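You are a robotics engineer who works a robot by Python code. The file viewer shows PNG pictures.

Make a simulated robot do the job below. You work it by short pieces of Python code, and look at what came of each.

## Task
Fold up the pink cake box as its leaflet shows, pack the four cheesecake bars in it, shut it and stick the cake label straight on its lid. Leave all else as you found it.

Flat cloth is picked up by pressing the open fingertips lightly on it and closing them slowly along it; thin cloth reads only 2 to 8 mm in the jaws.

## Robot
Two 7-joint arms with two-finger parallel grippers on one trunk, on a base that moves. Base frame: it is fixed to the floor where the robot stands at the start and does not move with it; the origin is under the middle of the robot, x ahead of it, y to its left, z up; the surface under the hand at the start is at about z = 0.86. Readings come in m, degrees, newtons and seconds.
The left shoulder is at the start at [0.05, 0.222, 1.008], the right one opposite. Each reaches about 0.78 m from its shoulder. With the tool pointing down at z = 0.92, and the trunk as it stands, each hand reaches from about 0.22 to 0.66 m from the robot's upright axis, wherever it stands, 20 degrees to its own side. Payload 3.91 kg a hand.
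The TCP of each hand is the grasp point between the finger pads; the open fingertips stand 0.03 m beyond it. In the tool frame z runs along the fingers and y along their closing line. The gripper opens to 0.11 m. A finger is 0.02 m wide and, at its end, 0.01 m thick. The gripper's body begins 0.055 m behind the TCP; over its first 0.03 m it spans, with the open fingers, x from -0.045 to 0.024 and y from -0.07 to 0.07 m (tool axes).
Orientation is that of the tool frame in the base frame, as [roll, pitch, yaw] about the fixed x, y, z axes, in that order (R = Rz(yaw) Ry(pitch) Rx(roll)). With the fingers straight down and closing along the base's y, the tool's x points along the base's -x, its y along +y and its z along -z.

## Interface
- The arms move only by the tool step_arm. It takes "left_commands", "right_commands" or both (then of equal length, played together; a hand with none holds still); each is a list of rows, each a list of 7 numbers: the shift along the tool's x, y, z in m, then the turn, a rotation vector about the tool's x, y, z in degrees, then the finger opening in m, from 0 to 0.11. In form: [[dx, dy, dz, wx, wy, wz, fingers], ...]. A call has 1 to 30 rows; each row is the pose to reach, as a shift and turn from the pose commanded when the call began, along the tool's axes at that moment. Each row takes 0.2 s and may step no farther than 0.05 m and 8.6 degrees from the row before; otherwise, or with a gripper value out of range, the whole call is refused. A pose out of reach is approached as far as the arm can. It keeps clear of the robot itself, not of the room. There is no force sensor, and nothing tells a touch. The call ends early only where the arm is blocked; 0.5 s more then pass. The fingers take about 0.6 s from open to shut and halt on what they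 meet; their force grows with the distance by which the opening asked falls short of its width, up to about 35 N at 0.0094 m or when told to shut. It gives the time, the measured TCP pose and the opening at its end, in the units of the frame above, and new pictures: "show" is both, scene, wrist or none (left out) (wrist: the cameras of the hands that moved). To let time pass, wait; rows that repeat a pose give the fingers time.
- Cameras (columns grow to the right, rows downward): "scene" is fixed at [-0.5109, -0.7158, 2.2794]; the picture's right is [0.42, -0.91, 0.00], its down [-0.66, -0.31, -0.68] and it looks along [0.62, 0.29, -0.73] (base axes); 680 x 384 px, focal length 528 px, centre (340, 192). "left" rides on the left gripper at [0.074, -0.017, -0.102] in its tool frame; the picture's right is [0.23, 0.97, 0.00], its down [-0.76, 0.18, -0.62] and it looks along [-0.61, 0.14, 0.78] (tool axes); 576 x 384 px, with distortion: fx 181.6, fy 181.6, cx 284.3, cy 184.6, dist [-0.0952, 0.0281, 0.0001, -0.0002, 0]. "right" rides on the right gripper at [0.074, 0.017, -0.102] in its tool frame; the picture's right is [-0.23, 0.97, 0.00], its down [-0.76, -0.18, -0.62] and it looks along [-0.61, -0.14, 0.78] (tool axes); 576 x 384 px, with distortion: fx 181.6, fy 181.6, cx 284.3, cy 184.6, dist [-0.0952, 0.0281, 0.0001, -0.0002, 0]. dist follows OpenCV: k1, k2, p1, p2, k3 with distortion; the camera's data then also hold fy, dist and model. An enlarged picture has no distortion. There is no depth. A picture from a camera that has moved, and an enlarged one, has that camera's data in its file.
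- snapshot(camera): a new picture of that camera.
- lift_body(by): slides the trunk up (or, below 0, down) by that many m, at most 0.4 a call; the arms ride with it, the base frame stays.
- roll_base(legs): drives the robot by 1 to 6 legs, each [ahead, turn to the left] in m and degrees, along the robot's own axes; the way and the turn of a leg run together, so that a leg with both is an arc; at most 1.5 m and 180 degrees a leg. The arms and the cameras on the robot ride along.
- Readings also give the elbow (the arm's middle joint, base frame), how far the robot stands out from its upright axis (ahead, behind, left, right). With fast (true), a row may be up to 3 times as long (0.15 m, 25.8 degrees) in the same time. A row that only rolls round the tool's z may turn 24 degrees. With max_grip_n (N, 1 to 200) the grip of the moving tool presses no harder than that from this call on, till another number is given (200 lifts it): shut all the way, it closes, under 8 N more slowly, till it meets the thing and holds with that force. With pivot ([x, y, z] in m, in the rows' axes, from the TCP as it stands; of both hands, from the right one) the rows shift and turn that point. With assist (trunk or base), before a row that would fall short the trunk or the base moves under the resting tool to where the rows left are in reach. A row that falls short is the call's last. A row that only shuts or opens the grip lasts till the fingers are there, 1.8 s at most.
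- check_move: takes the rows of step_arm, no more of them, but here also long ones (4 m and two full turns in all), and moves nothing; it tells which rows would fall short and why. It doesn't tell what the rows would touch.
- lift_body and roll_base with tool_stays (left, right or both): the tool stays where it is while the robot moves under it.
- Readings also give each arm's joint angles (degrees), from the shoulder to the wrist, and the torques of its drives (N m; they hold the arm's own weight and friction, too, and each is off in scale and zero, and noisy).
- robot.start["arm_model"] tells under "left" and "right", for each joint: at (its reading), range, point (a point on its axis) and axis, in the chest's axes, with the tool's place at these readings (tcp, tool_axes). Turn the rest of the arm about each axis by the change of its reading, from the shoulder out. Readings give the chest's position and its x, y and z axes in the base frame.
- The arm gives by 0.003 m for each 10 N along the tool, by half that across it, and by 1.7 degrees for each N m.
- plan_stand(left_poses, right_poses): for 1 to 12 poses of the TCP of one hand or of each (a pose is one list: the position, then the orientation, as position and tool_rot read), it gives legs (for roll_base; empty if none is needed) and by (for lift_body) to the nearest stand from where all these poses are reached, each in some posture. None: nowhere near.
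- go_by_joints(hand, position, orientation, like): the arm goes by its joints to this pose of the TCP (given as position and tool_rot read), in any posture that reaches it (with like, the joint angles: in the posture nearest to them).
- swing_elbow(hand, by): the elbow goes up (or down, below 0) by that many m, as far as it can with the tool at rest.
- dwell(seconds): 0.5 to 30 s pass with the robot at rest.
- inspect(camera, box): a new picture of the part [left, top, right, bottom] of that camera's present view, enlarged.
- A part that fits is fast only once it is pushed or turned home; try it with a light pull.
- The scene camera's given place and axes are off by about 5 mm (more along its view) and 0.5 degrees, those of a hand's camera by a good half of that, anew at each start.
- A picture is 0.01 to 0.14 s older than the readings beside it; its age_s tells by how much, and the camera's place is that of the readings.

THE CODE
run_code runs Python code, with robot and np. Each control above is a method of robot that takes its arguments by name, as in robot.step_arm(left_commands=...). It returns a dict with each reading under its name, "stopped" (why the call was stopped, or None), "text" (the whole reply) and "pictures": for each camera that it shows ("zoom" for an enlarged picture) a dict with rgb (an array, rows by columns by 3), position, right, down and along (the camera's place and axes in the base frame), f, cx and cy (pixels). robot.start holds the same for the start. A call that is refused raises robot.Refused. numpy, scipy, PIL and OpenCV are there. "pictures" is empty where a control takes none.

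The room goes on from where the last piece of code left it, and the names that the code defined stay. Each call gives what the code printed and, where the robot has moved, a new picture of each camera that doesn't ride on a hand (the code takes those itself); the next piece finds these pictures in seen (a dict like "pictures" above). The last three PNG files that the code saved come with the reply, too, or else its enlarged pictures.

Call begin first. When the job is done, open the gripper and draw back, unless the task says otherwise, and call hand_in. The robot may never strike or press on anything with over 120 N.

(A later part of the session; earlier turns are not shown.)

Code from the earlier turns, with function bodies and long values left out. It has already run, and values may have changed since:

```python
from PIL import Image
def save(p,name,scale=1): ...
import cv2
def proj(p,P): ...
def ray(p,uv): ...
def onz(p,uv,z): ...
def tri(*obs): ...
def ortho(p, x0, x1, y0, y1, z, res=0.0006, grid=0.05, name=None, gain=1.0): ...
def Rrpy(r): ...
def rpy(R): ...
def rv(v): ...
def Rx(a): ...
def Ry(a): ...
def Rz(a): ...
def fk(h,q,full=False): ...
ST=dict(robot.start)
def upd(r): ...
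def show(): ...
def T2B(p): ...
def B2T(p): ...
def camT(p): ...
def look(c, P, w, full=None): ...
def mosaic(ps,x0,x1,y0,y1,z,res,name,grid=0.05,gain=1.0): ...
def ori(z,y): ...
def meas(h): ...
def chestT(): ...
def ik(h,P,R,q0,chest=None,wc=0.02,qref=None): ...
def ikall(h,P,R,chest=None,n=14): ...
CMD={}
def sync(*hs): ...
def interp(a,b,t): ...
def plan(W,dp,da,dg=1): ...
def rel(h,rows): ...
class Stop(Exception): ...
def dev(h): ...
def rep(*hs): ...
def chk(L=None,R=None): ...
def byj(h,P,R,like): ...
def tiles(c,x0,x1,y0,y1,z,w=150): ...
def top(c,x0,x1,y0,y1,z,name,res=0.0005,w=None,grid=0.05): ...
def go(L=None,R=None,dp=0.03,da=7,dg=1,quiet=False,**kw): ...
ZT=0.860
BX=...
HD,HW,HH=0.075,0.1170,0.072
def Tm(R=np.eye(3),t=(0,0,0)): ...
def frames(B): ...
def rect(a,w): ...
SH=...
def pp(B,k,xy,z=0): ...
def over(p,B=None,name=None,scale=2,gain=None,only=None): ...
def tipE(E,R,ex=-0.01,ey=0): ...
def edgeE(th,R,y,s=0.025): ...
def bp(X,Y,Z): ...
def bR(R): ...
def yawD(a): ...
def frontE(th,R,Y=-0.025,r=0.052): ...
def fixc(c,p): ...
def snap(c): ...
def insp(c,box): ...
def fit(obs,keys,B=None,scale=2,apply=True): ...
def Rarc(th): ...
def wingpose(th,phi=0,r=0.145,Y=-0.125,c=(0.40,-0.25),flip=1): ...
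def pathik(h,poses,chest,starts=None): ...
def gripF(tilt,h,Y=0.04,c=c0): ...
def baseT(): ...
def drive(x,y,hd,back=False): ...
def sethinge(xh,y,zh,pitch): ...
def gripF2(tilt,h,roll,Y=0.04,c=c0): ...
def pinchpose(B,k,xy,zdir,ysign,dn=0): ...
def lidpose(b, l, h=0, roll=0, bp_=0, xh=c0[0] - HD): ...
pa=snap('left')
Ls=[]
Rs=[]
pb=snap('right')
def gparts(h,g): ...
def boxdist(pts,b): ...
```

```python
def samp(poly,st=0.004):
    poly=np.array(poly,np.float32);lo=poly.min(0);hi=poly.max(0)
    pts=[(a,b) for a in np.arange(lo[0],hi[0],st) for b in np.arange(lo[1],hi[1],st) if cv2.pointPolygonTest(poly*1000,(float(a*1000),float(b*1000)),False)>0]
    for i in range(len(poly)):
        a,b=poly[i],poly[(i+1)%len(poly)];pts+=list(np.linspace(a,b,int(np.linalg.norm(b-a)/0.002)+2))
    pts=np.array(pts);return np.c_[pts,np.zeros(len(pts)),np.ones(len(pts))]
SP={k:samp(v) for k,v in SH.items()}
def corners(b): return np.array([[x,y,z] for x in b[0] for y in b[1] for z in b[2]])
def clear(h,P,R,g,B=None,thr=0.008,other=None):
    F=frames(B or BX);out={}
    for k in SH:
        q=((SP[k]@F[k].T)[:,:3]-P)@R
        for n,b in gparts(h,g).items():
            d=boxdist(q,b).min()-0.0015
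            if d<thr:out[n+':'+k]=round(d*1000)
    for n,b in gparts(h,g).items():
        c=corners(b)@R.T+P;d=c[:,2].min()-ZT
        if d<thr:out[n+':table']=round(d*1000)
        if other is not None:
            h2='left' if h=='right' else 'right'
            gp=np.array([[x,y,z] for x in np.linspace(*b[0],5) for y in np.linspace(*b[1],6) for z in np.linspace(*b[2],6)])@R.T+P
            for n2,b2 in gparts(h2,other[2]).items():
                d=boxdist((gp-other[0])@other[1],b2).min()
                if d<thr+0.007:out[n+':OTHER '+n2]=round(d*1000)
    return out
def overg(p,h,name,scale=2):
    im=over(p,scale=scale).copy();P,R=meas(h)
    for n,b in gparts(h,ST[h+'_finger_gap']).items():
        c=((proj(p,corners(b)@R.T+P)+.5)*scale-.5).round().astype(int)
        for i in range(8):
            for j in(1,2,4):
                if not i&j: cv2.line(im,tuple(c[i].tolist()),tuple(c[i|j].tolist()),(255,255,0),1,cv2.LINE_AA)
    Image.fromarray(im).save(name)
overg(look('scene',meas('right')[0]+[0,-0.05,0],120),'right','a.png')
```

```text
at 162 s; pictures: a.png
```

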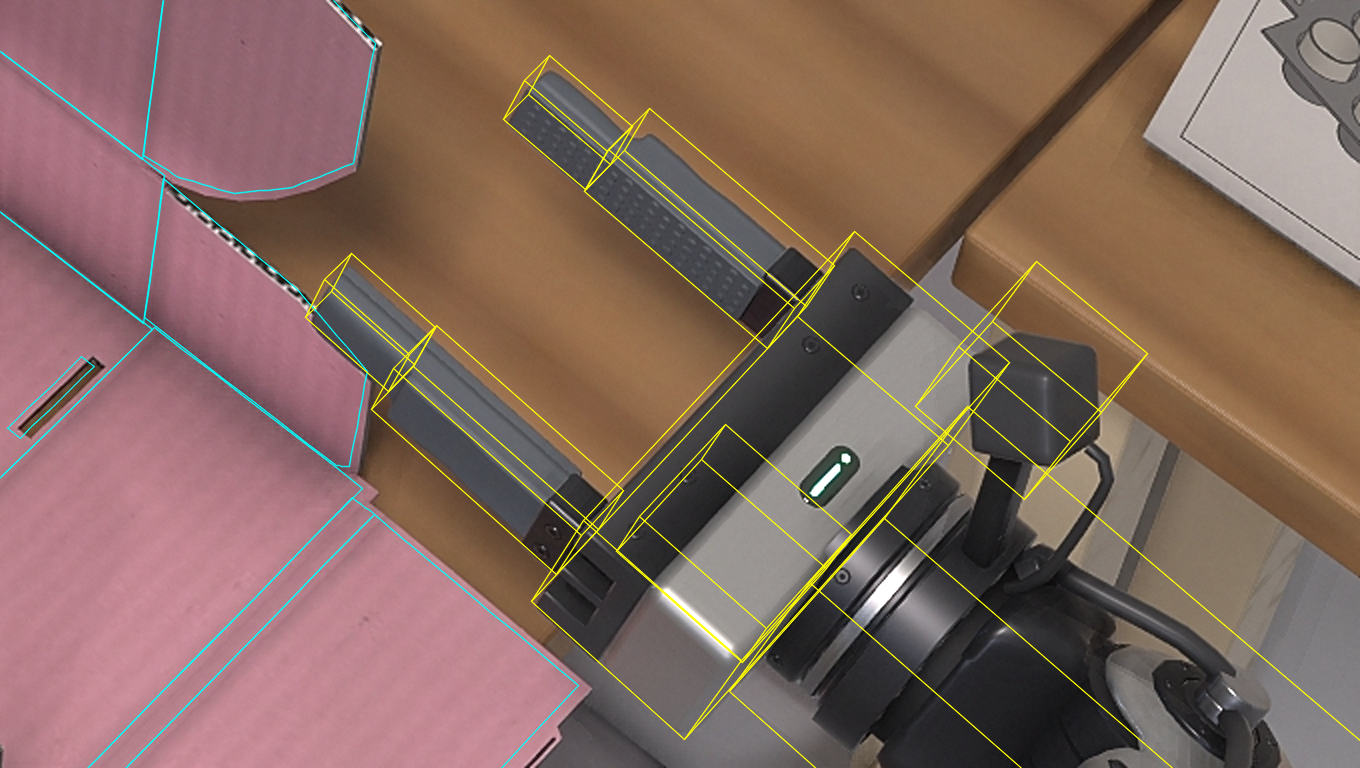

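```python
def RS(h,p,psi):
    s=1 if h=='right' else -1;p,psi=np.radians([p,psi])
    return ori([np.sin(psi)*np.cos(p),s*np.cos(psi)*np.cos(p),-np.sin(p)],[s*np.cos(psi),-np.sin(psi),0])
def fpts(h,g,which=('f+','f-','f+tip','f-tip')):
    out=[]
    for n in which:
        b=gparts(h,g)[n];out+=[[x,y,z] for x in np.linspace(b[0][0]+.0005,b[0][1]-.0005,5) for y in np.linspace(b[1][0],b[1][1]-0.000,3) for z in np.linspace(*b[2],20)]
    return np.array(out)
def push(h,B,k,xy,R,g=0,side=-1,gap=0.0,which=('f+','f-','f+tip','f-tip'),tip=(0,0,0.03)):
    # TCP so that the fingers touch panel k from its outer (side=-1) face, the tip over xy
    M=frames(B)[k];P=(M@[xy[0],xy[1],0,1])[:3]-R@tip
    q=(fpts(h,g,which)@R.T+P-M[:3,3])@M[:3,:3];poly=np.array(SH[k],np.float32)*1000
    ins=np.array([cv2.pointPolygonTest(poly,(float(a*1000),float(b*1000)),False)>=0 for a,b in q[:,:2]])
    d=(-side*q[ins,2]).max()+0.0015+gap
    return P+side*d*M[:3,2],R,g
def earpath(h,k,angs,Rf,r=0.05,z=0.036):
    sg=1 if k in('fl','br') else -1
    return [push(h,dict(BX,**{k:a}),k,(r,sg*z),bR(Rf(a))) for a in angs]
angs=[0,15,30,45,60,75,90,105,120,135]
Rf=lambda a:RS('right',30,np.interp(a,[0,45,110],[-5,0,25]))
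pth=earpath('right','br',angs,Rf)
oth=(*meas('left'),0.003)
for a,w in zip(angs,pth): print(a,w[0],clear('right',*w,dict(BX,br=a),other=oth))
pre=[(pth[0][0]+[0.012,-0.06,0.03],pth[0][1],0),(pth[0][0]+[0.012,0,0],)]
chk(R=pre+pth)
```

```text
0 [ 0.5147 -0.4139  0.9125] {'f-tip:br': 0, 'f-:br': -1}
15 [ 0.5012 -0.4156  0.9125] {'f-tip:br': 1, 'f-:br': 3}
30 [ 0.4871 -0.4138  0.9125] {'f-tip:br': 0, 'f-:br': 8}
45 [ 0.4735 -0.4081  0.9125] {'f+tip:br': 8, 'f-tip:br': 1}
60 [ 0.4599 -0.399   0.9125] {'f+tip:br': 6, 'f-tip:br': 1}
75 [ 0.4493 -0.3867  0.9125] {'f+tip:br': 5, 'f-tip:br': 1}
90 [ 0.4423 -0.3722  0.9125] {'f+tip:br': 3, 'f-tip:br': 1}
105 [ 0.4395 -0.3566  0.9125] {'f+tip:br': 2, 'f-tip:br': 1}
120 [ 0.442  -0.343   0.9125] {'body:fr': 8, 'f+tip:br': 1, 'f-tip:br': 1}
135 [ 0.4467 -0.3331  0.9125] {'f+tip:br': 1, 'f-tip:br': 4}
every row is in reach
at 162 s; pictures: scene
```

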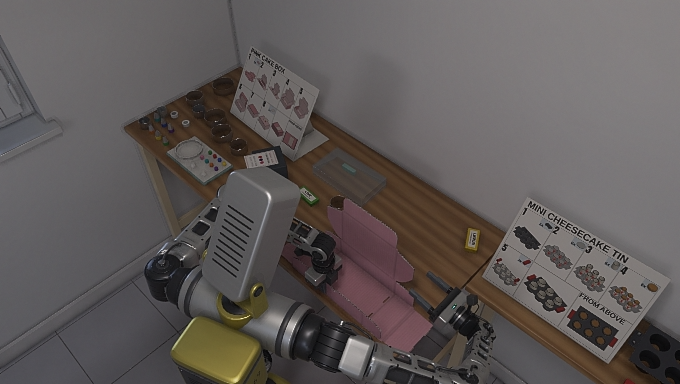

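```python
go(R=pre,dp=0.02)
angs=[0,15,30,45,60,75,90,105,120,130]
pth=earpath('right','br',angs,Rf)
go(R=pth,dp=0.007)
over(snap('right'),dict(BX,br=130),name='a.png')
go(R=earpath('right','br',[115,100,85,75],lambda a:Rf(120)),dp=0.008,quiet=True)
go(R=[(CMD['right'][0]+[0,-0.04,0.03],)])
BX['br']=85
pb=look('scene',[0.45,-0.33,0.90],120);over(pb,name='b.png');pc=snap('right');over(pc,name='c.png')
```

```text
right at [ 0.5262 -0.4136  0.9137] dev mm [-0.5  0.3  1.2] deg [0.1 0.2 0.1] gap 0.0002 q [  47   71  -70   78  -31   60 -102]
right at [ 0.4438 -0.3369  0.9134] dev mm [-1.1 -0.6  0.9] deg [-0.   0.1  0.2] gap 0.0002 q [  50   82  -90  122  -16   -3 -101]
right at [ 0.4437 -0.4271  0.9436] dev mm [-0.1 -1.   1.1] deg [-0.1  0.4  0.3] gap 0.0002 q [ -14  104  -35  120   46   20 -158]
at 174 s; pictures: scene, a.png, b.png, c.png
```

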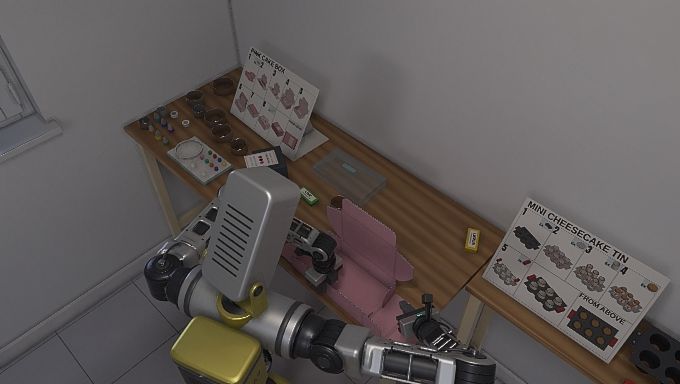

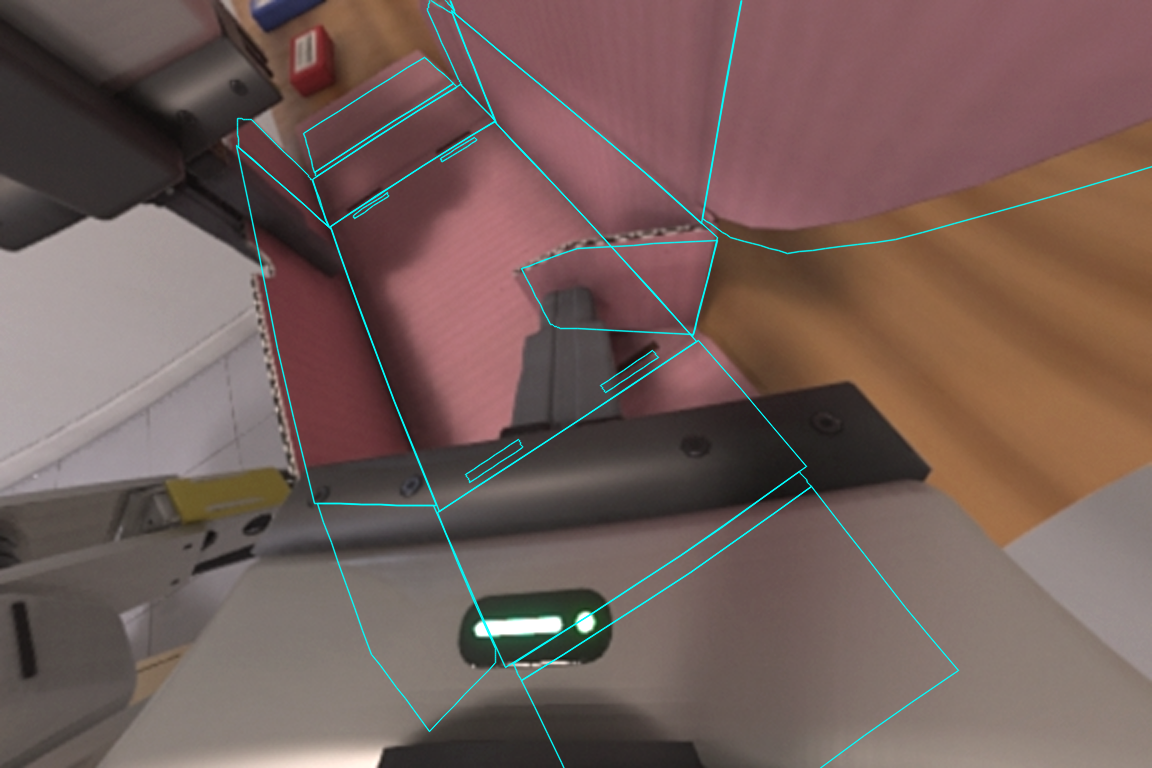

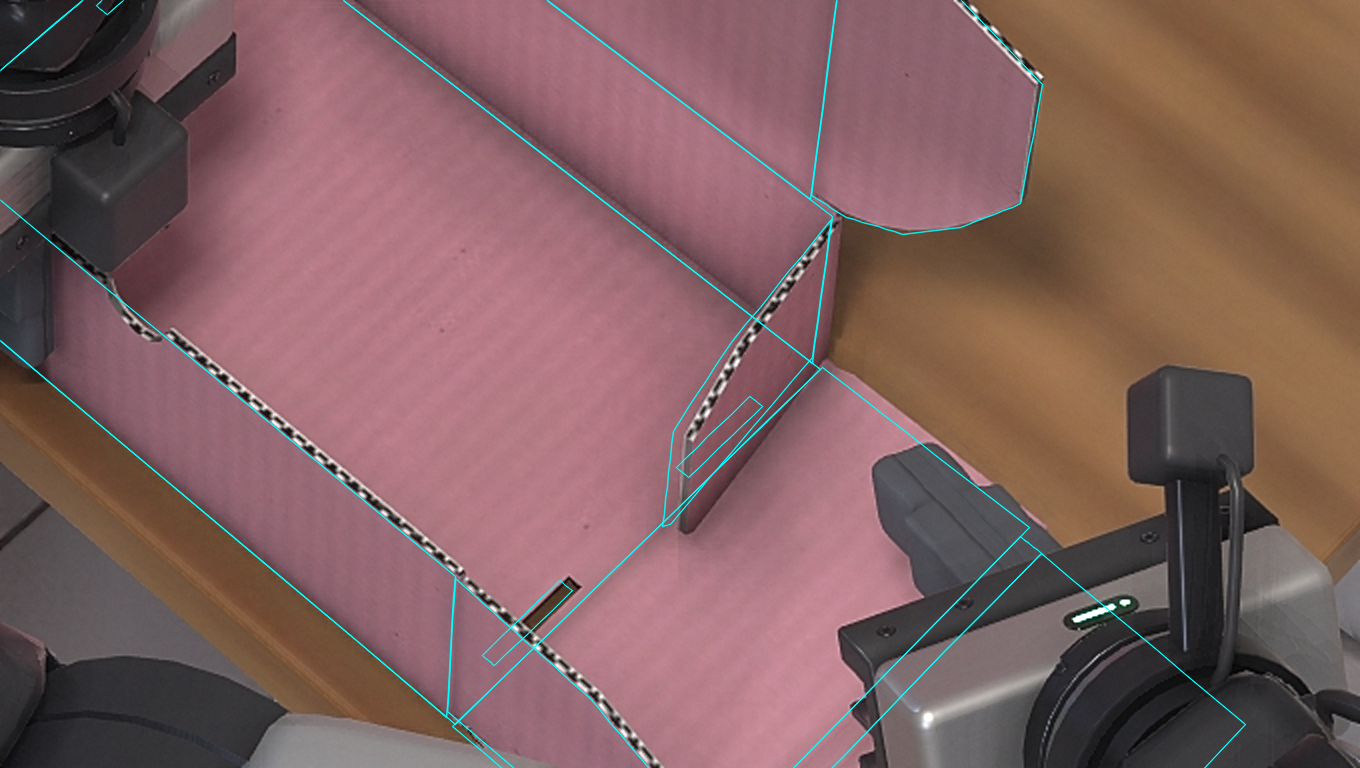

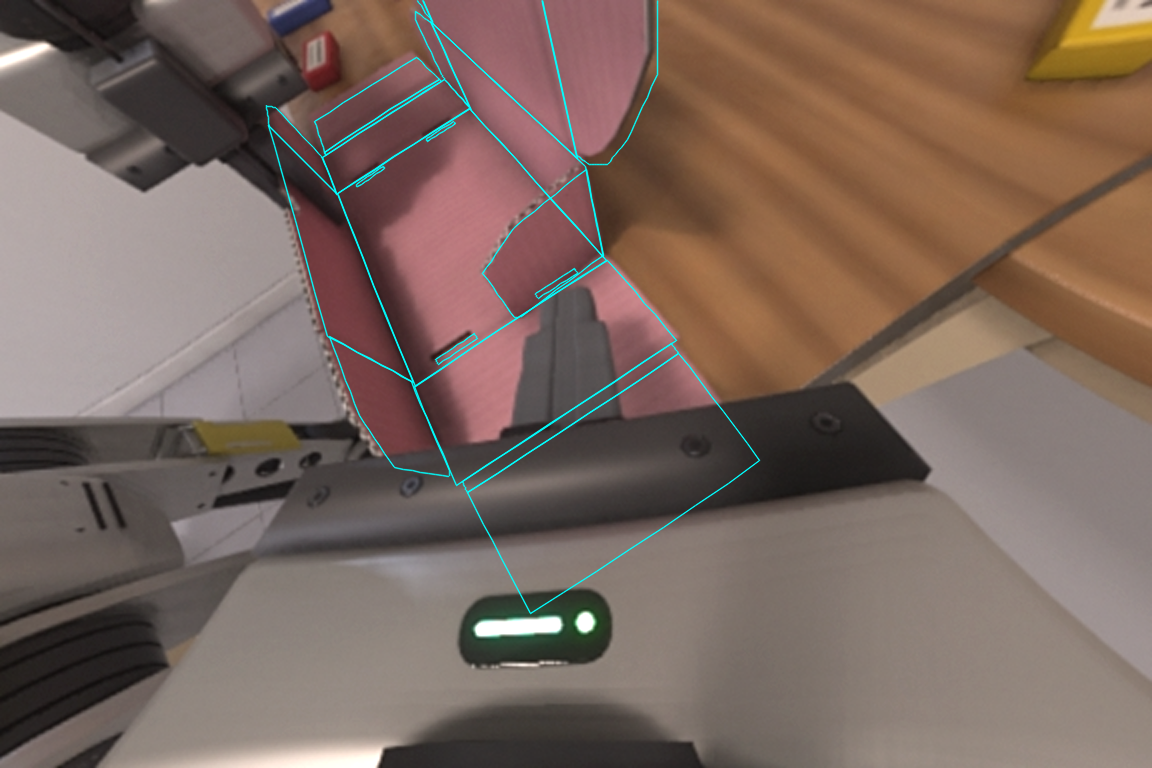

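```python
go(R=earpath('right','br',[75,90,105,120,130,136],lambda a:RS('right',30,15)),dp=0.007)
go(R=earpath('right','br',[115,100,85,75],lambda a:RS('right',30,15)),dp=0.008,quiet=True)
go(R=[(CMD['right'][0]+[0,-0.04,0.03],)])
BX['br']=88
pb=look('scene',[0.45,-0.33,0.90],120);over(pb,name='b.png')
go(R=[([0.44,-0.47,1.06],)])
angs=[0,15,30,45,60,75,90,105,120,136]
Rf2=lambda a:RS('right',70,0)
pth=earpath('right','fr',angs,Rf2)
for a,w in zip(angs,pth): print(a,w[0],clear('right',*w,dict(BX,fr=a),other=oth))
for q,m,el in ikall('right',*pth[0][:2]):print(q.round(0),m,el)
```

```text
right at [ 0.4496 -0.3338  0.914 ] dev mm [-0.9  1.1  1.5] deg [ 0.1  0.2 -0.1] gap 0.0002 q [ 11  75 -44 115 -61  18 -65]
right at [ 0.4467 -0.4266  0.943 ] dev mm [-1.1  0.1  0.5] deg [0.1 0.2 0.2] gap 0.0002 q [ -16  100  -28  113   12   27 -130]
right at [ 0.4404 -0.4687  1.0624] dev mm [0.4 1.3 2.4] deg [-0.   0.3  0.2] gap 0.0002 q [   5  125  -46  119   26   44 -129]
0 [ 0.3315 -0.3983  0.9257] {'f+tip:fr': 7, 'f+:fr': 0}
15 [ 0.3493 -0.4002  0.9257] {'f+tip:fr': 0, 'f+:fr': 0}
30 [ 0.3618 -0.3992  0.9257] {'f+tip:fr': 0, 'f+:fr': 2}
45 [ 0.3743 -0.3946  0.9257] {'f+tip:fr': 0, 'f+:fr': 4, 'f-tip:fr': 7}
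60 [ 0.3859 -0.3862  0.9257] {'f+tip:fr': 1, 'f+:fr': 7, 'f-tip:fr': 5}
75 [ 0.3949 -0.374   0.9257] {'f+tip:fr': 0, 'f-tip:fr': 2}
90 [ 0.4    -0.3592  0.9257] {'f+tip:fr': 0, 'f+:fr': 8, 'f-tip:fr': 0, 'f-:fr': 8}
105 [ 0.4017 -0.3482  0.9257] {'f+tip:fr': 2, 'f-tip:fr': 0, 'f-:fr': 6}
120 [ 0.4007 -0.3362  0.9257] {'f+tip:fr': 5, 'f-tip:fr': 1, 'f-:fr': 4}
136 [ 0.3959 -0.3231  0.9257] {'f+tip:fr': 7, 'f-tip:fr': 1, 'f-:fr': 1}
[-20.  57.   5. 141.  67. -86. 151.] 2.9170107344815506 [ 0.1742 -0.6985  1.0472]
[  -0.   88.  -27.  141. -106.   55.  -18.] 2.9136322145114377 [ 0.2407 -0.7242  1.1882]
[  38.   89.  -66.  141. -106.   54.  -18.] 2.906361250884146 [ 0.2431 -0.7234  1.1929]
[119. -19. 147. 141. -73. -60.  -5.] 0.0 [ 0.3341 -0.2813  1.3284]
at 183 s; pictures: scene, b.png
```

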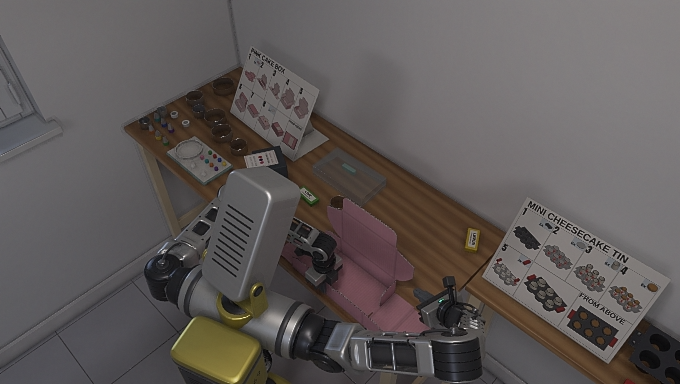

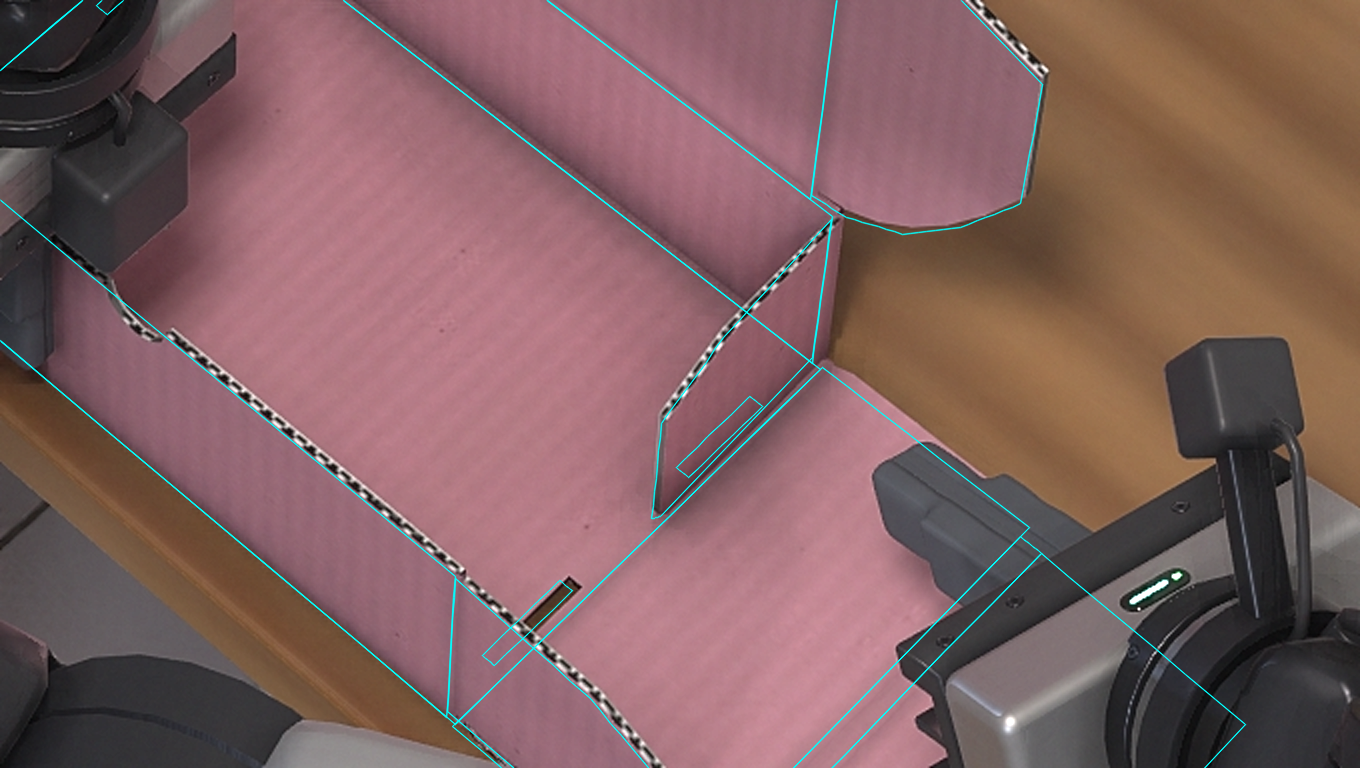

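```python
def RV(h,p):
    # pointing inward and down by p, closing line in the upright plane, camera toward the robot
    s=1 if h=='right' else -1;t=np.radians(p);z=np.array([0,s*np.cos(t),-np.sin(t)])
    return ori(z,np.cross(z,[-1,0,0]))
print(RV('right',90),RV('left',30))
RfL=lambda a:RS('left',30,np.interp(a,[0,45,110],[0,5,15]))
sets={'bl':[w[:2] for w in earpath('left','bl',[0,45,90,136],RfL)],
 'fl':[w[:2] for w in earpath('left','fl',[0,45,90,136],lambda a:RS('left',70,0))],
 'side':[(bp(0,0.28,0.03),RV('left',32)),(bp(0,0.2,0.1),RV('left',28)),(bp(0,0.145,0.09),RV('left',28)),(bp(0,0.12,0.08),RV('left',60)),(bp(0,0.113,0.06),RV('left',90))],
 'hold':[(bp(-HD,0.04,0.05),yawD(90)),(bp(-0.01,0.025,0.15),yawD(90)),(bp(-0.01,0.025,0.03),yawD(90))]}
for st in [(0.0,1.2),(0.0,1.14),(-0.03,1.14),(0.02,1.2)]:
    ch=(np.array([st[0],-0.224,st[1]]),np.eye(3))
    for k,v in sets.items():
        b=pathik('left',v,ch,starts=ikall('left',*v[0],ch,n=6)[:3]);print(st,k,round(b[0]),[q.round(0) for q in b[1][::len(v)-1]])
```

```text
[[-1.  0.  0.]
 [ 0.  1.  0.]
 [ 0.  0. -1.]] [[-1.     0.     0.   ]
 [ 0.     0.5   -0.866]
 [-0.    -0.866 -0.5  ]]
(0.0, 1.2) bl 43 [array([ 53.,  42., -61.,  62., -53.,  72., -92.]), array([ 39.,  52., -60.,  99., -71.,  39., -61.])]
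(0.0, 1.2) fl 17 [array([ 41.,  61., -55., 127.,  77., -78., 147.]), array([ 53.,  41., -63., 111.,  74., -82., 151.])]
(0.0, 1.2) side 31 [array([ 22.,  51., -23.,  77., 112., -84.,  -2.]), array([ 80.,  34., -94., 102.,  80., -82.,  69.])]
(0.0, 1.2) hold 30 [array([ 80.,  24., -99., 111.,  77., -81.,  -1.]), array([ 76.,  18., -96.,  93.,  76., -81., -13.])]
(0.0, 1.14) bl 38 [array([ 59.,  47., -63.,  69., -51.,  72., -84.]), array([ 47.,  56., -60., 106., -72.,  41., -51.])]
(0.0, 1.14) fl 14 [array([ 67.,  66., -73., 130.,  90., -75., 152.]), array([ 76.,  46., -80., 114.,  89., -75., 156.])]
(0.0, 1.14) side 30 [array([ 24.,  56., -22.,  85., 116., -85.,   6.]), array([ 90.,  35., -96., 104.,  89., -84.,  70.])]
(0.0, 1.14) hold 27 [array([ 91.,  24., -99., 114.,  87., -82.,  -0.]), array([ 86.,  19., -97.,  97.,  86., -82., -12.])]
(-0.03, 1.14) bl 40 [array([ 64.,  41., -66.,  58., -49.,  75., -88.]), array([ 50.,  52., -61.,  99., -69.,  44., -54.])]
(-0.03, 1.14) fl 21 [array([ 75.,  63., -81., 123., -87.,  73., -32.]), array([ 82.,  43., -87., 107., -87.,  72., -28.])]
(-0.03, 1.14) side 29 [array([ 33.,  52., -28.,  77., 115., -86.,   5.]), array([ 90.,  32., -95.,  96.,  89., -85.,  64.])]
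(-0.03, 1.14) hold 26 [array([ 90.,  23., -98., 107.,  88., -82.,  -6.]), array([ 86.,  17., -96.,  89.,  86., -83., -18.])]
(0.02, 1.2) bl 40 [array([ 49.,  46., -59.,  69., -54.,  70., -90.]), array([ 37.,  54., -59., 104., -73.,  37., -59.])]
(0.02, 1.2) fl 13 [array([ 34.,  61., -50., 131.,  75., -80., 149.]), array([ 48.,  42., -60., 116.,  72., -84., 153.])]
(0.02, 1.2) side 32 [array([ 16.,  52., -20.,  83., 113., -83.,  -1.]), array([ 80.,  35., -95., 107.,  79., -82.,  72.])]
(0.02, 1.2) hold 29 [array([  80.,   24., -100.,  115.,   76.,  -81.,    3.]), array([ 76.,  19., -97.,  98.,  76., -81., -10.])]
at 183 s; pictures: none, as the robot has not moved
```

```python
P=CMD['left'][0];go(L=[(P+[0,0,0.002],),(P+[0,-0.021,0.002],),(P+[0,-0.021,0],)],dp=0.005)
go(L=[(None,None,0.05)],dg=0.015,quiet=True)
go(L=[(CMD['left'][0]+[0,0,0.09],),([0.33,-0.05,1.04],)])
byj('right',[0.42,-0.50,1.05],Rz(20)@RV('right',70),[80,70,-80,115,90,-85,40])
upd(robot.roll_base(legs=[[0,-20],[-0.02,0]]));sync();print(baseT());rep()
BX.update(y=-0.245)
pa=snap('left');over(pa,name='a.png');pb=look('scene',[0.45,-0.25,0.93],180);over(pb,name='b.png')
```

```text
left at [ 0.351  -0.2053  0.9116] dev mm [ 1.   0.7 -0.9] deg [ 0.4 -0.  -0.3] gap 0.0028 q [  84    1 -104   94   83  -77  -17]
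left at [ 0.33   -0.0488  1.0381] dev mm [ 0.   1.2 -1.9] deg [-0.2 -0.2 -0.2] gap 0.0494 q [ 98  32 -94 112  96 -88 -31]
right at [ 0.421  -0.4999  1.0497] dev mm [0. 0. 0.] deg [0. 0. 0.] gap 0.0002 q [ 65  97 -61 117 113 -85  20]
None wanted [ 84.  96. -79. 117. 111. -87.  21.]
(np.float64(-0.021401288514434284), np.float64(-0.2601873264590763), 0.14999999999999858)
left at [ 0.3627 -0.1749  1.04  ] dev mm [0. 0. 0.] deg [0. 0. 0.] gap 0.0494 q [ 98  32 -93 112  97 -88 -31]
right at [ 0.2942 -0.63    1.0502] dev mm [0. 0. 0.] deg [0. 0. 0.] gap 0.0002 q [ 65  97 -61 117 113 -85  20]
at 195 s; pictures: scene, a.png, b.png
```

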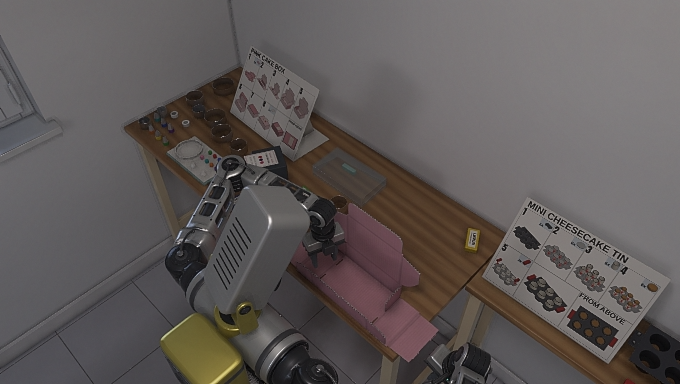

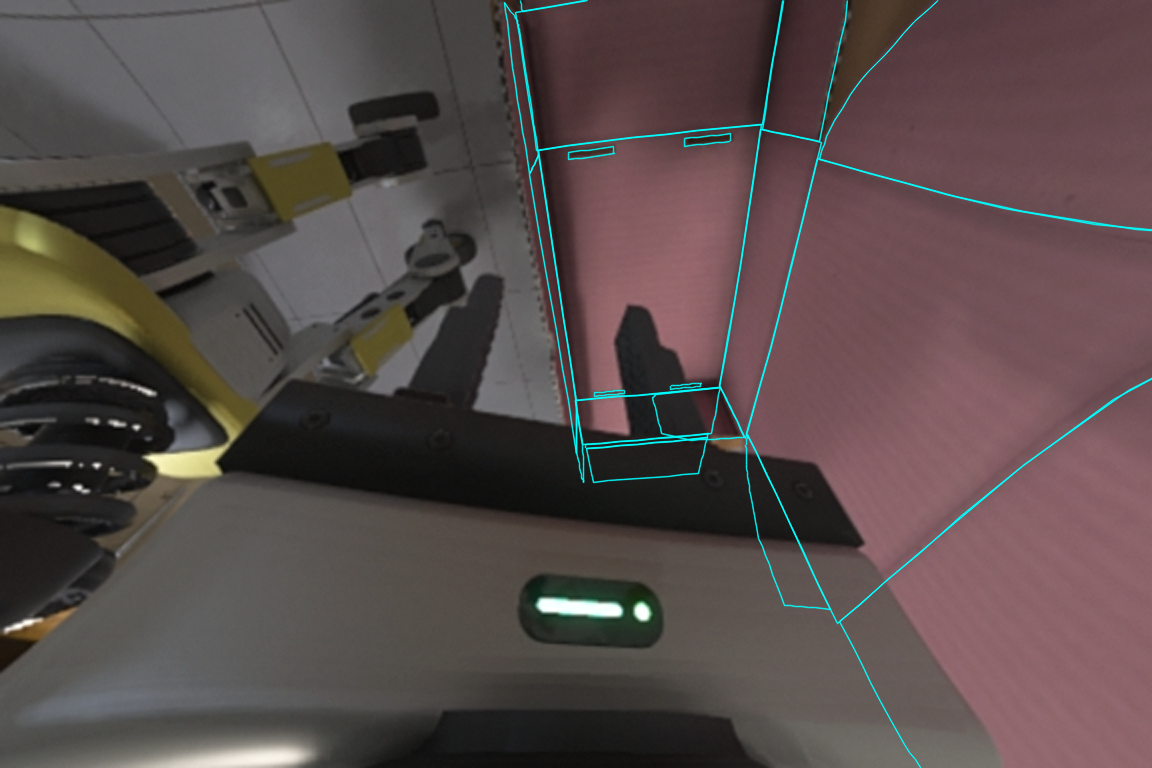

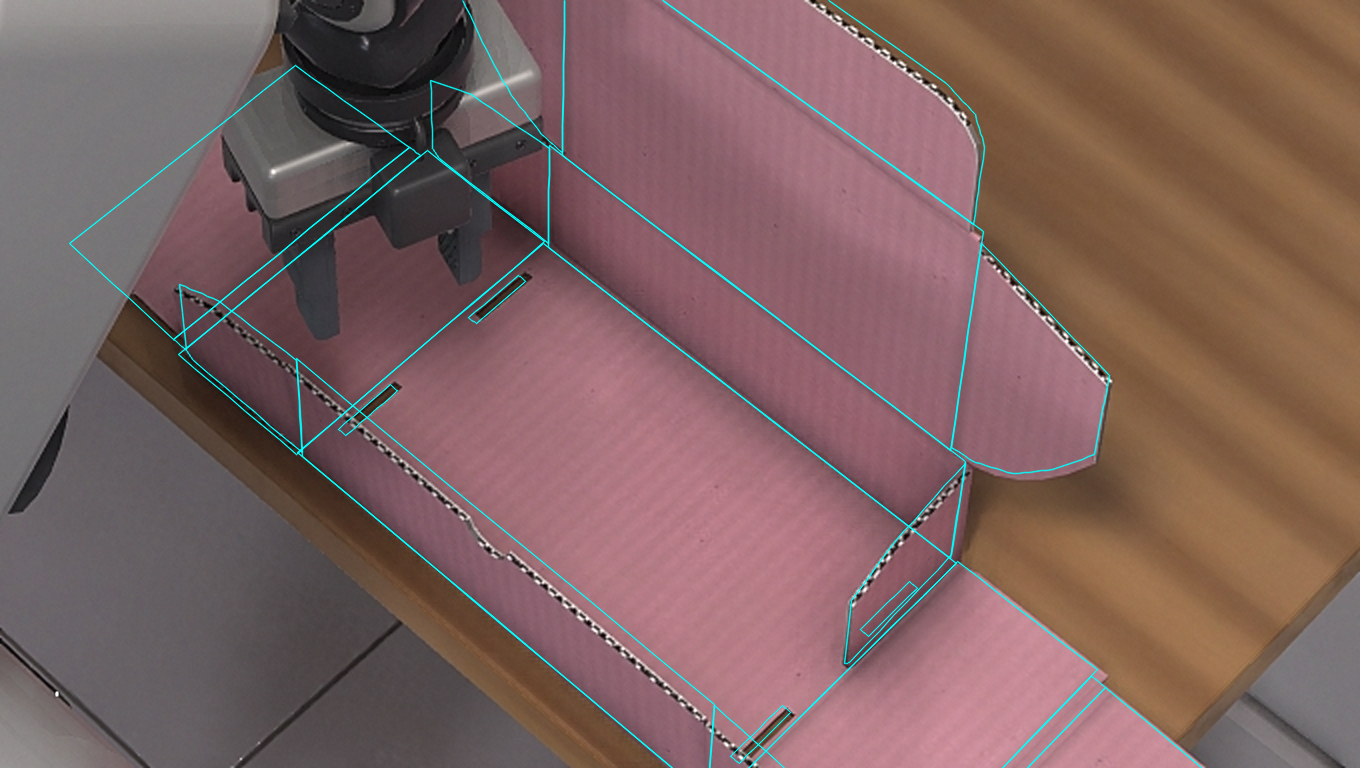

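```python
BX.update(y=-0.2455,f=90)
go(L=[(bp(-HD,0.04,0.13),yawD(90),0.04),(bp(-HD,0.04,0.051),)],dp=0.02,quiet=True)
go(L=[(None,None,0.0)],dg=0.01)
oth=(*meas('left'),0.003)
angs=[0,15,30,45,60,75,90,105,120,130,136]
Rf2=lambda a:RV('right',70)
pth=earpath('right','fr',angs,Rf2)
for a,w in zip(angs,pth): print(a,w[0],clear('right',*w,dict(BX,fr=a),other=oth))
pre=[(pth[0][0]+[-0.015,-0.03,0.08],pth[0][1],0),(pth[0][0]+[-0.012,0,0],)]
chk(R=pre+pth)
```

```text
left at [ 0.3508 -0.2062  0.9097] dev mm [ 0.8 -0.7 -1.3] deg [ 0. -0.  0.] gap 0.0025 q [  85   25 -104  108   80  -77   -5]
0 [ 0.3375 -0.4198  0.9257] {'f+tip:fr': 1, 'f+:fr': 0, 'f-tip:fr': 1, 'f-:fr': 0}
15 [ 0.3497 -0.4216  0.9257] {'f+tip:fr': 0, 'f+:fr': -1, 'f-tip:fr': 2, 'f-:fr': 4}
30 [ 0.3619 -0.4206  0.9257] {'f+tip:fr': 0, 'f+:fr': 1, 'f-tip:fr': 5}
45 [ 0.3744 -0.4161  0.9257] {'f+tip:fr': 0, 'f+:fr': 3, 'f-tip:fr': 7}
60 [ 0.3858 -0.4078  0.9257] {'f+tip:fr': 1, 'f+:fr': 4}
75 [ 0.3948 -0.3959  0.9257] {'f+tip:fr': 0, 'f+:fr': 5}
90 [ 0.4    -0.3811  0.9257] {'f+tip:fr': 0, 'f+:fr': 3}
105 [ 0.4018 -0.37    0.9257] {'f+tip:fr': 0, 'f+:fr': 3}
120 [ 0.4008 -0.3578  0.9257] {'f+tip:fr': 1, 'f+:fr': 2}
130 [ 0.3983 -0.3495  0.9257] {'f+tip:fr': 0, 'f+:fr': 1, 'f-tip:fr': 8}
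136 [ 0.3959 -0.3446  0.9257] {'f+tip:fr': 1, 'f+:fr': 1, 'f-tip:fr': 7}
every row is in reach
at 199 s; pictures: scene
```

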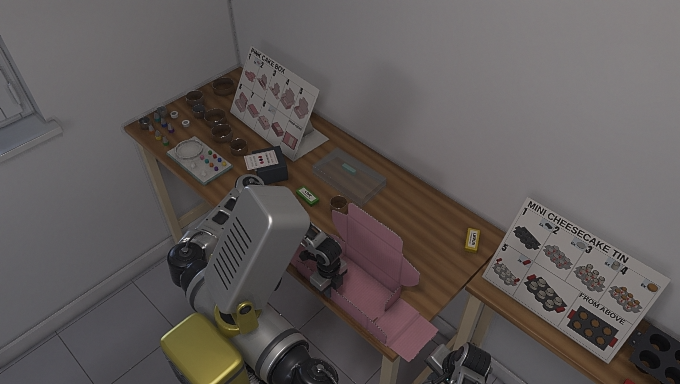

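```python
go(R=pre,dp=0.025)
go(R=earpath('right','fr',[0,15,30,45,60,75,90,105,120,128,134],Rf2),dp=0.007)
over(snap('right'),dict(BX,fr=134),name='a.png')
go(R=earpath('right','fr',[115,100,85,75],Rf2),dp=0.008,quiet=True)
go(R=[(CMD['right'][0]+[0,-0.03,0.06],)])
BX['fr']=88
pc=snap('right');over(pc,name='c.png');over(snap('left'),name='b.png')
```

```text
right at [ 0.3246 -0.4181  0.9261] dev mm [-0.9  1.6  0.4] deg [-0.1  0.1 -0.2] gap 0.0002 q [ 56  60 -71 124  80 -72  60]
right at [ 0.3969 -0.3464  0.9257] dev mm [ 0.1 -0.2  0. ] deg [-0.1  0.1 -0.2] gap 0.0002 q [ 62  40 -73 106  79 -76  62]
right at [ 0.3954 -0.4242  0.9852] dev mm [ 0.7  1.7 -0.5] deg [ 0.   0.1 -0.1] gap 0.0002 q [ 66  53 -66 110  90 -82  54]
at 211 s; pictures: scene, a.png, c.png, b.png
```

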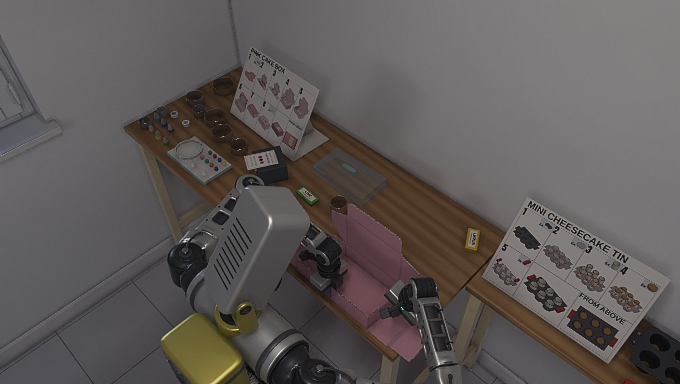

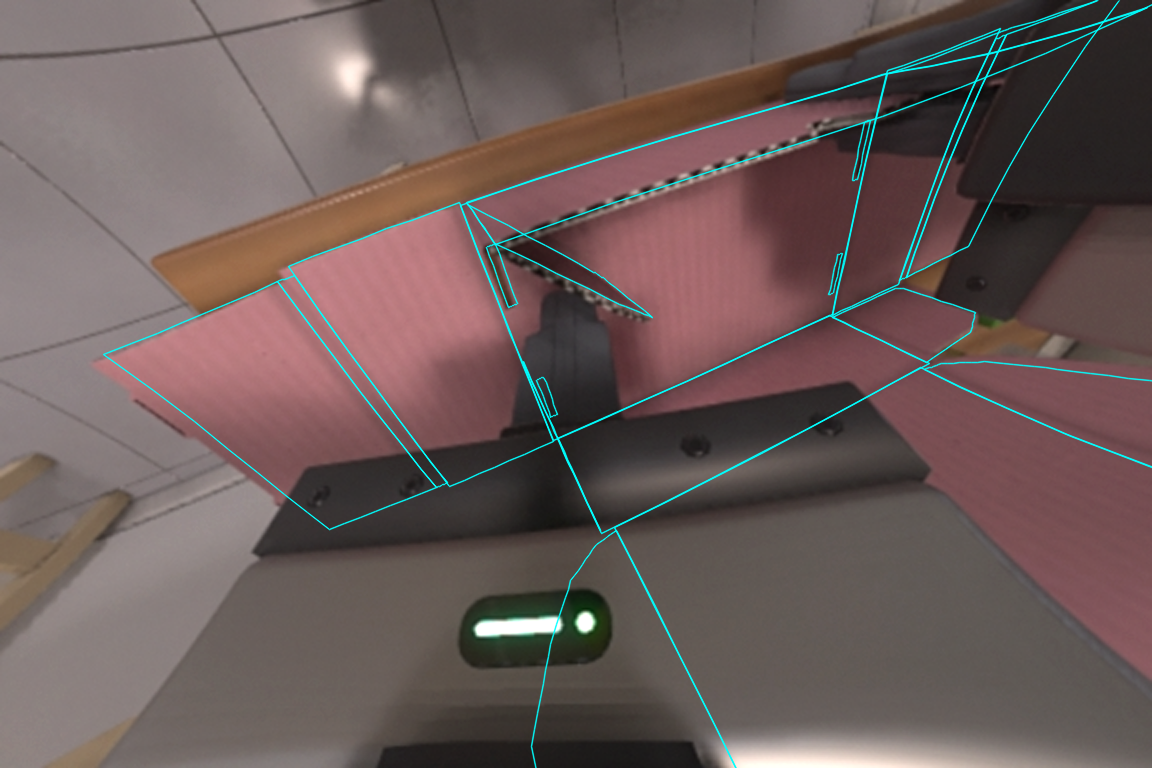

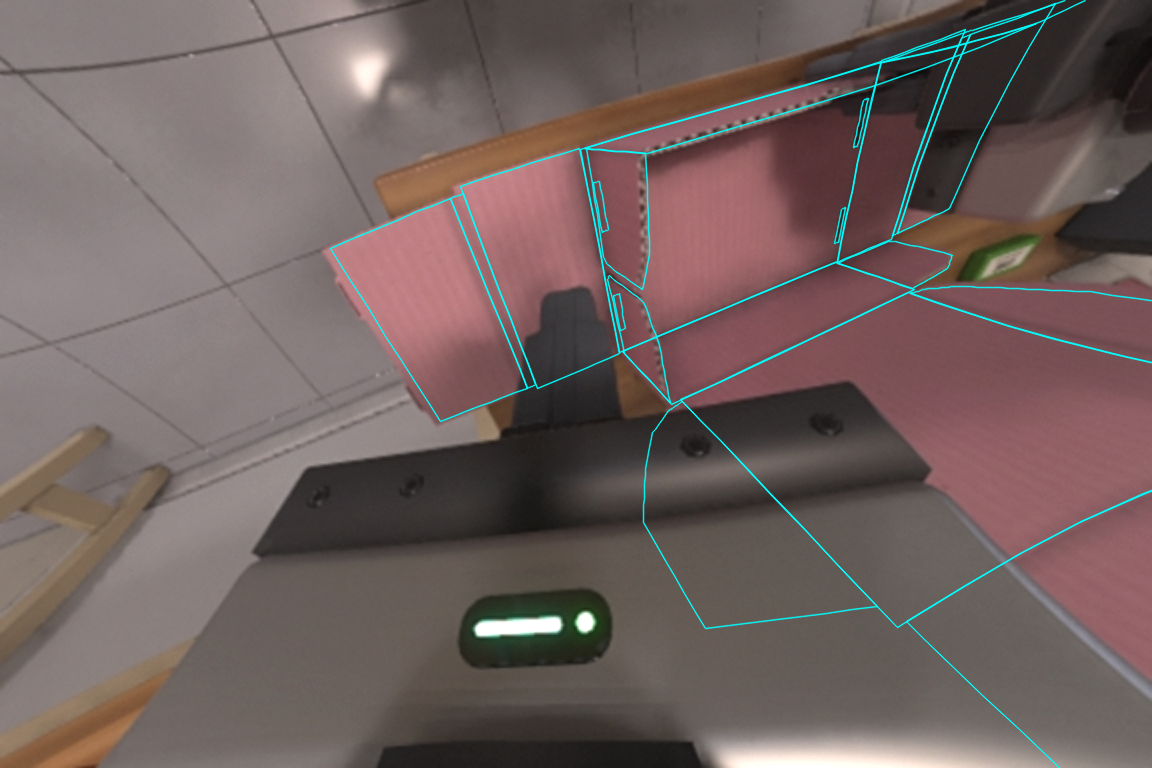

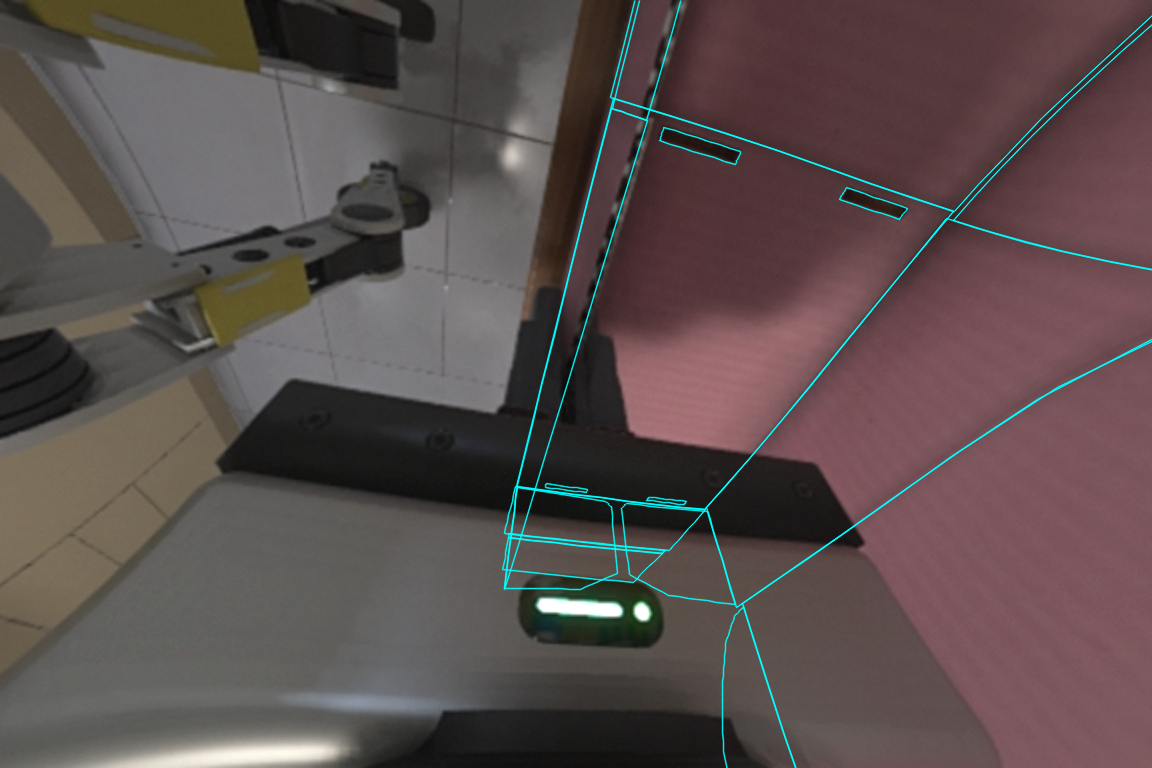

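```python
go(L=[(None,None,0.04)],dg=0.015,quiet=True)
go(L=[(CMD['left'][0]+[0,0,0.085],),([0.36,-0.03,1.02],RV('left',70),0.0)],R=[([0.35,-0.36,1.0],),(bp(-HD,-0.04,0.135),yawD(-90),0.04)],quiet=True)
go(R=[(bp(-HD,-0.04,0.051),)],dp=0.02,quiet=True);go(R=[(None,None,0.0)],dg=0.01)
oth=(*meas('right'),0.003)
angs=[0,15,30,45,60,75,90,105,120,130,136]
RfL=lambda a:Rz(np.interp(a,[0,45,110],[0,5,22]))@RV('left',32)
pth=earpath('left','bl',angs,RfL)
for a,w in zip(angs,pth): print(a,w[0],clear('left',*w,dict(BX,bl=a),other=oth))
pre=[(pth[0][0]+[-0.03,0.07,0.09],pth[0][1],0),(pth[0][0]+[0.012,0.05,0.035],),(pth[0][0]+[0.012,0,0],)]
for w in pre: print(w[0],clear('left',w[0],pth[0][1],0))
chk(L=pre+pth)
over(snap('right'),name='a.png')
```

```text
right at [ 0.3494 -0.2842  0.9113] dev mm [-0.6  1.3  0.3] deg [ 0.1 -0.1  0. ] gap 0.0025 q [ 71  21 -89 105  72 -89  -6]
0 [ 0.5115 -0.0561  0.9134] {'f+tip:bl': 0, 'f+:bl': 1, 'f-tip:bl': 0, 'f-:bl': -1}
15 [ 0.4984 -0.0545  0.9134] {'f+tip:bl': 1, 'f+:bl': 6, 'f-tip:bl': 0, 'f-:bl': 4}
30 [ 0.4847 -0.0563  0.9134] {'f+tip:bl': 2, 'f-tip:bl': 0}
45 [ 0.4714 -0.0618  0.9134] {'f+tip:bl': 3, 'f-tip:bl': 1}
60 [ 0.4588 -0.0709  0.9134] {'f+tip:bl': 4, 'f-tip:bl': 1}
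75 [ 0.4489 -0.083   0.9134] {'f+tip:bl': 5, 'f-tip:bl': 1}
90 [ 0.4427 -0.0974  0.9134] {'f+tip:bl': 5, 'f-tip:bl': 1}
105 [ 0.4406 -0.1129  0.9134] {'f+tip:bl': 6, 'f-tip:bl': 1}
120 [ 0.443  -0.1256  0.9134] {'f+tip:bl': 6, 'f-tip:bl': 1}
130 [ 0.4458 -0.1325  0.9134] {'f+tip:bl': 5, 'f-tip:bl': 1}
136 [ 0.4481 -0.1365  0.9134] {'f+tip:bl': 5, 'f-tip:bl': 1}
[0.4815 0.0139 1.0034] {}
[ 0.5235 -0.0061  0.9484] {}
[ 0.5235 -0.0561  0.9134] {}
every row is in reach
at 218 s; pictures: scene, a.png
```

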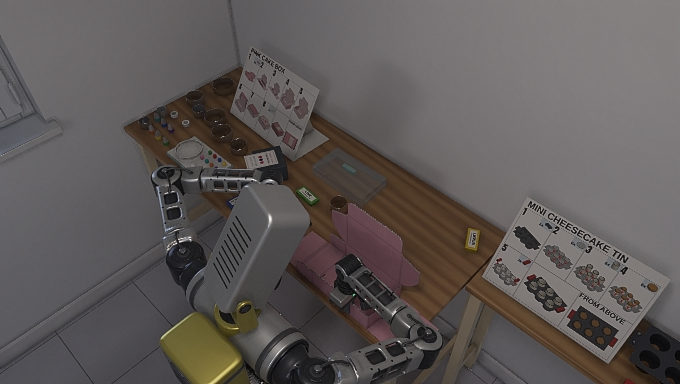

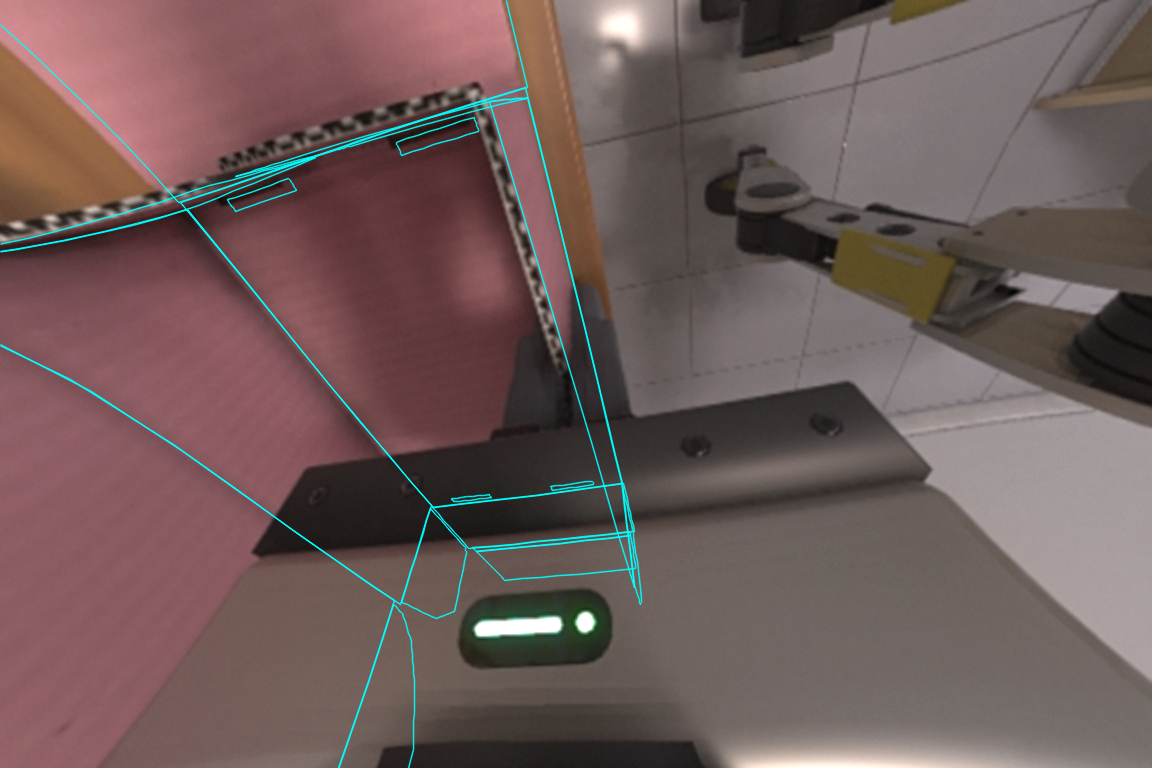

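```python
go(L=pre,dp=0.025)
go(L=earpath('left','bl',[0,15,30,45,60,75,90,105,120,128,134],RfL),dp=0.007)
go(L=earpath('left','bl',[115,100,85,75],lambda a:RfL(120)),dp=0.008,quiet=True)
go(L=[(CMD['left'][0]+[0,0.035,0.04],)])
BX['bl']=87
over(snap('left'),name='a.png')
Rf3=lambda a:RV('left',70)
pth=earpath('left','fl',[0,15,30,45,60,75,90,105,120,128,134],Rf3)
pre=[(CMD['left'][0]+[-0.03,0.01,0.05],),(pth[0][0]+[-0.015,0.03,0.08],pth[0][1],0),(pth[0][0]+[-0.012,0,0],)]
print(clear('left',*pth[-1],dict(BX,fl=134),other=oth))
chk(L=pre+pth)
go(L=pre,dp=0.025)
go(L=pth,dp=0.007)
go(L=earpath('left','fl',[115,100,85,75],Rf3),dp=0.008,quiet=True)
go(L=[(CMD['left'][0]+[0,0.03,0.06],)])
BX['fl']=87
over(snap('left'),name='b.png')
```

```text
left at [ 0.5239 -0.0566  0.9116] dev mm [ 0.4 -0.5 -1.8] deg [-0.  -0.2 -0.1] gap 0.0001 q [ 66  39 -82  49 142 -72 -11]
left at [ 0.4474 -0.1349  0.9124] dev mm [ 0.1  0.2 -1. ] deg [-0.   0.1 -0. ] gap 0.0001 q [ 66  56 -94 100 126 -21  26]
left at [ 0.4464 -0.0474  0.9518] dev mm [ 1.2  1.  -1.6] deg [ 0.   0.2 -0.2] gap 0.0001 q [ 62  68 -83  99 135 -36  16]
{'f+tip:fl': 7, 'f-tip:fl': 0, 'f-:fl': 1}
every row is in reach
left at [ 0.3272 -0.0707  0.9258] dev mm [1.7 0.6 0.1] deg [-0.2  0.1  0.1] gap 0.0001 q [ 76  66 -95 123  88 -62  55]
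left at [ 0.3979 -0.1435  0.9244] dev mm [ 1.2  1.3 -1.3] deg [0.1 0.1 0. ] gap 0.0001 q [ 78  46 -93 106  89 -64  58]
left at [ 0.3953 -0.0628  0.9853] dev mm [ 0.5  2.4 -0.4] deg [-0.2  0.1 -0. ] gap 0.0001 q [ 85  59 -90 110 100 -72  48]
at 241 s; pictures: scene, a.png, b.png
```

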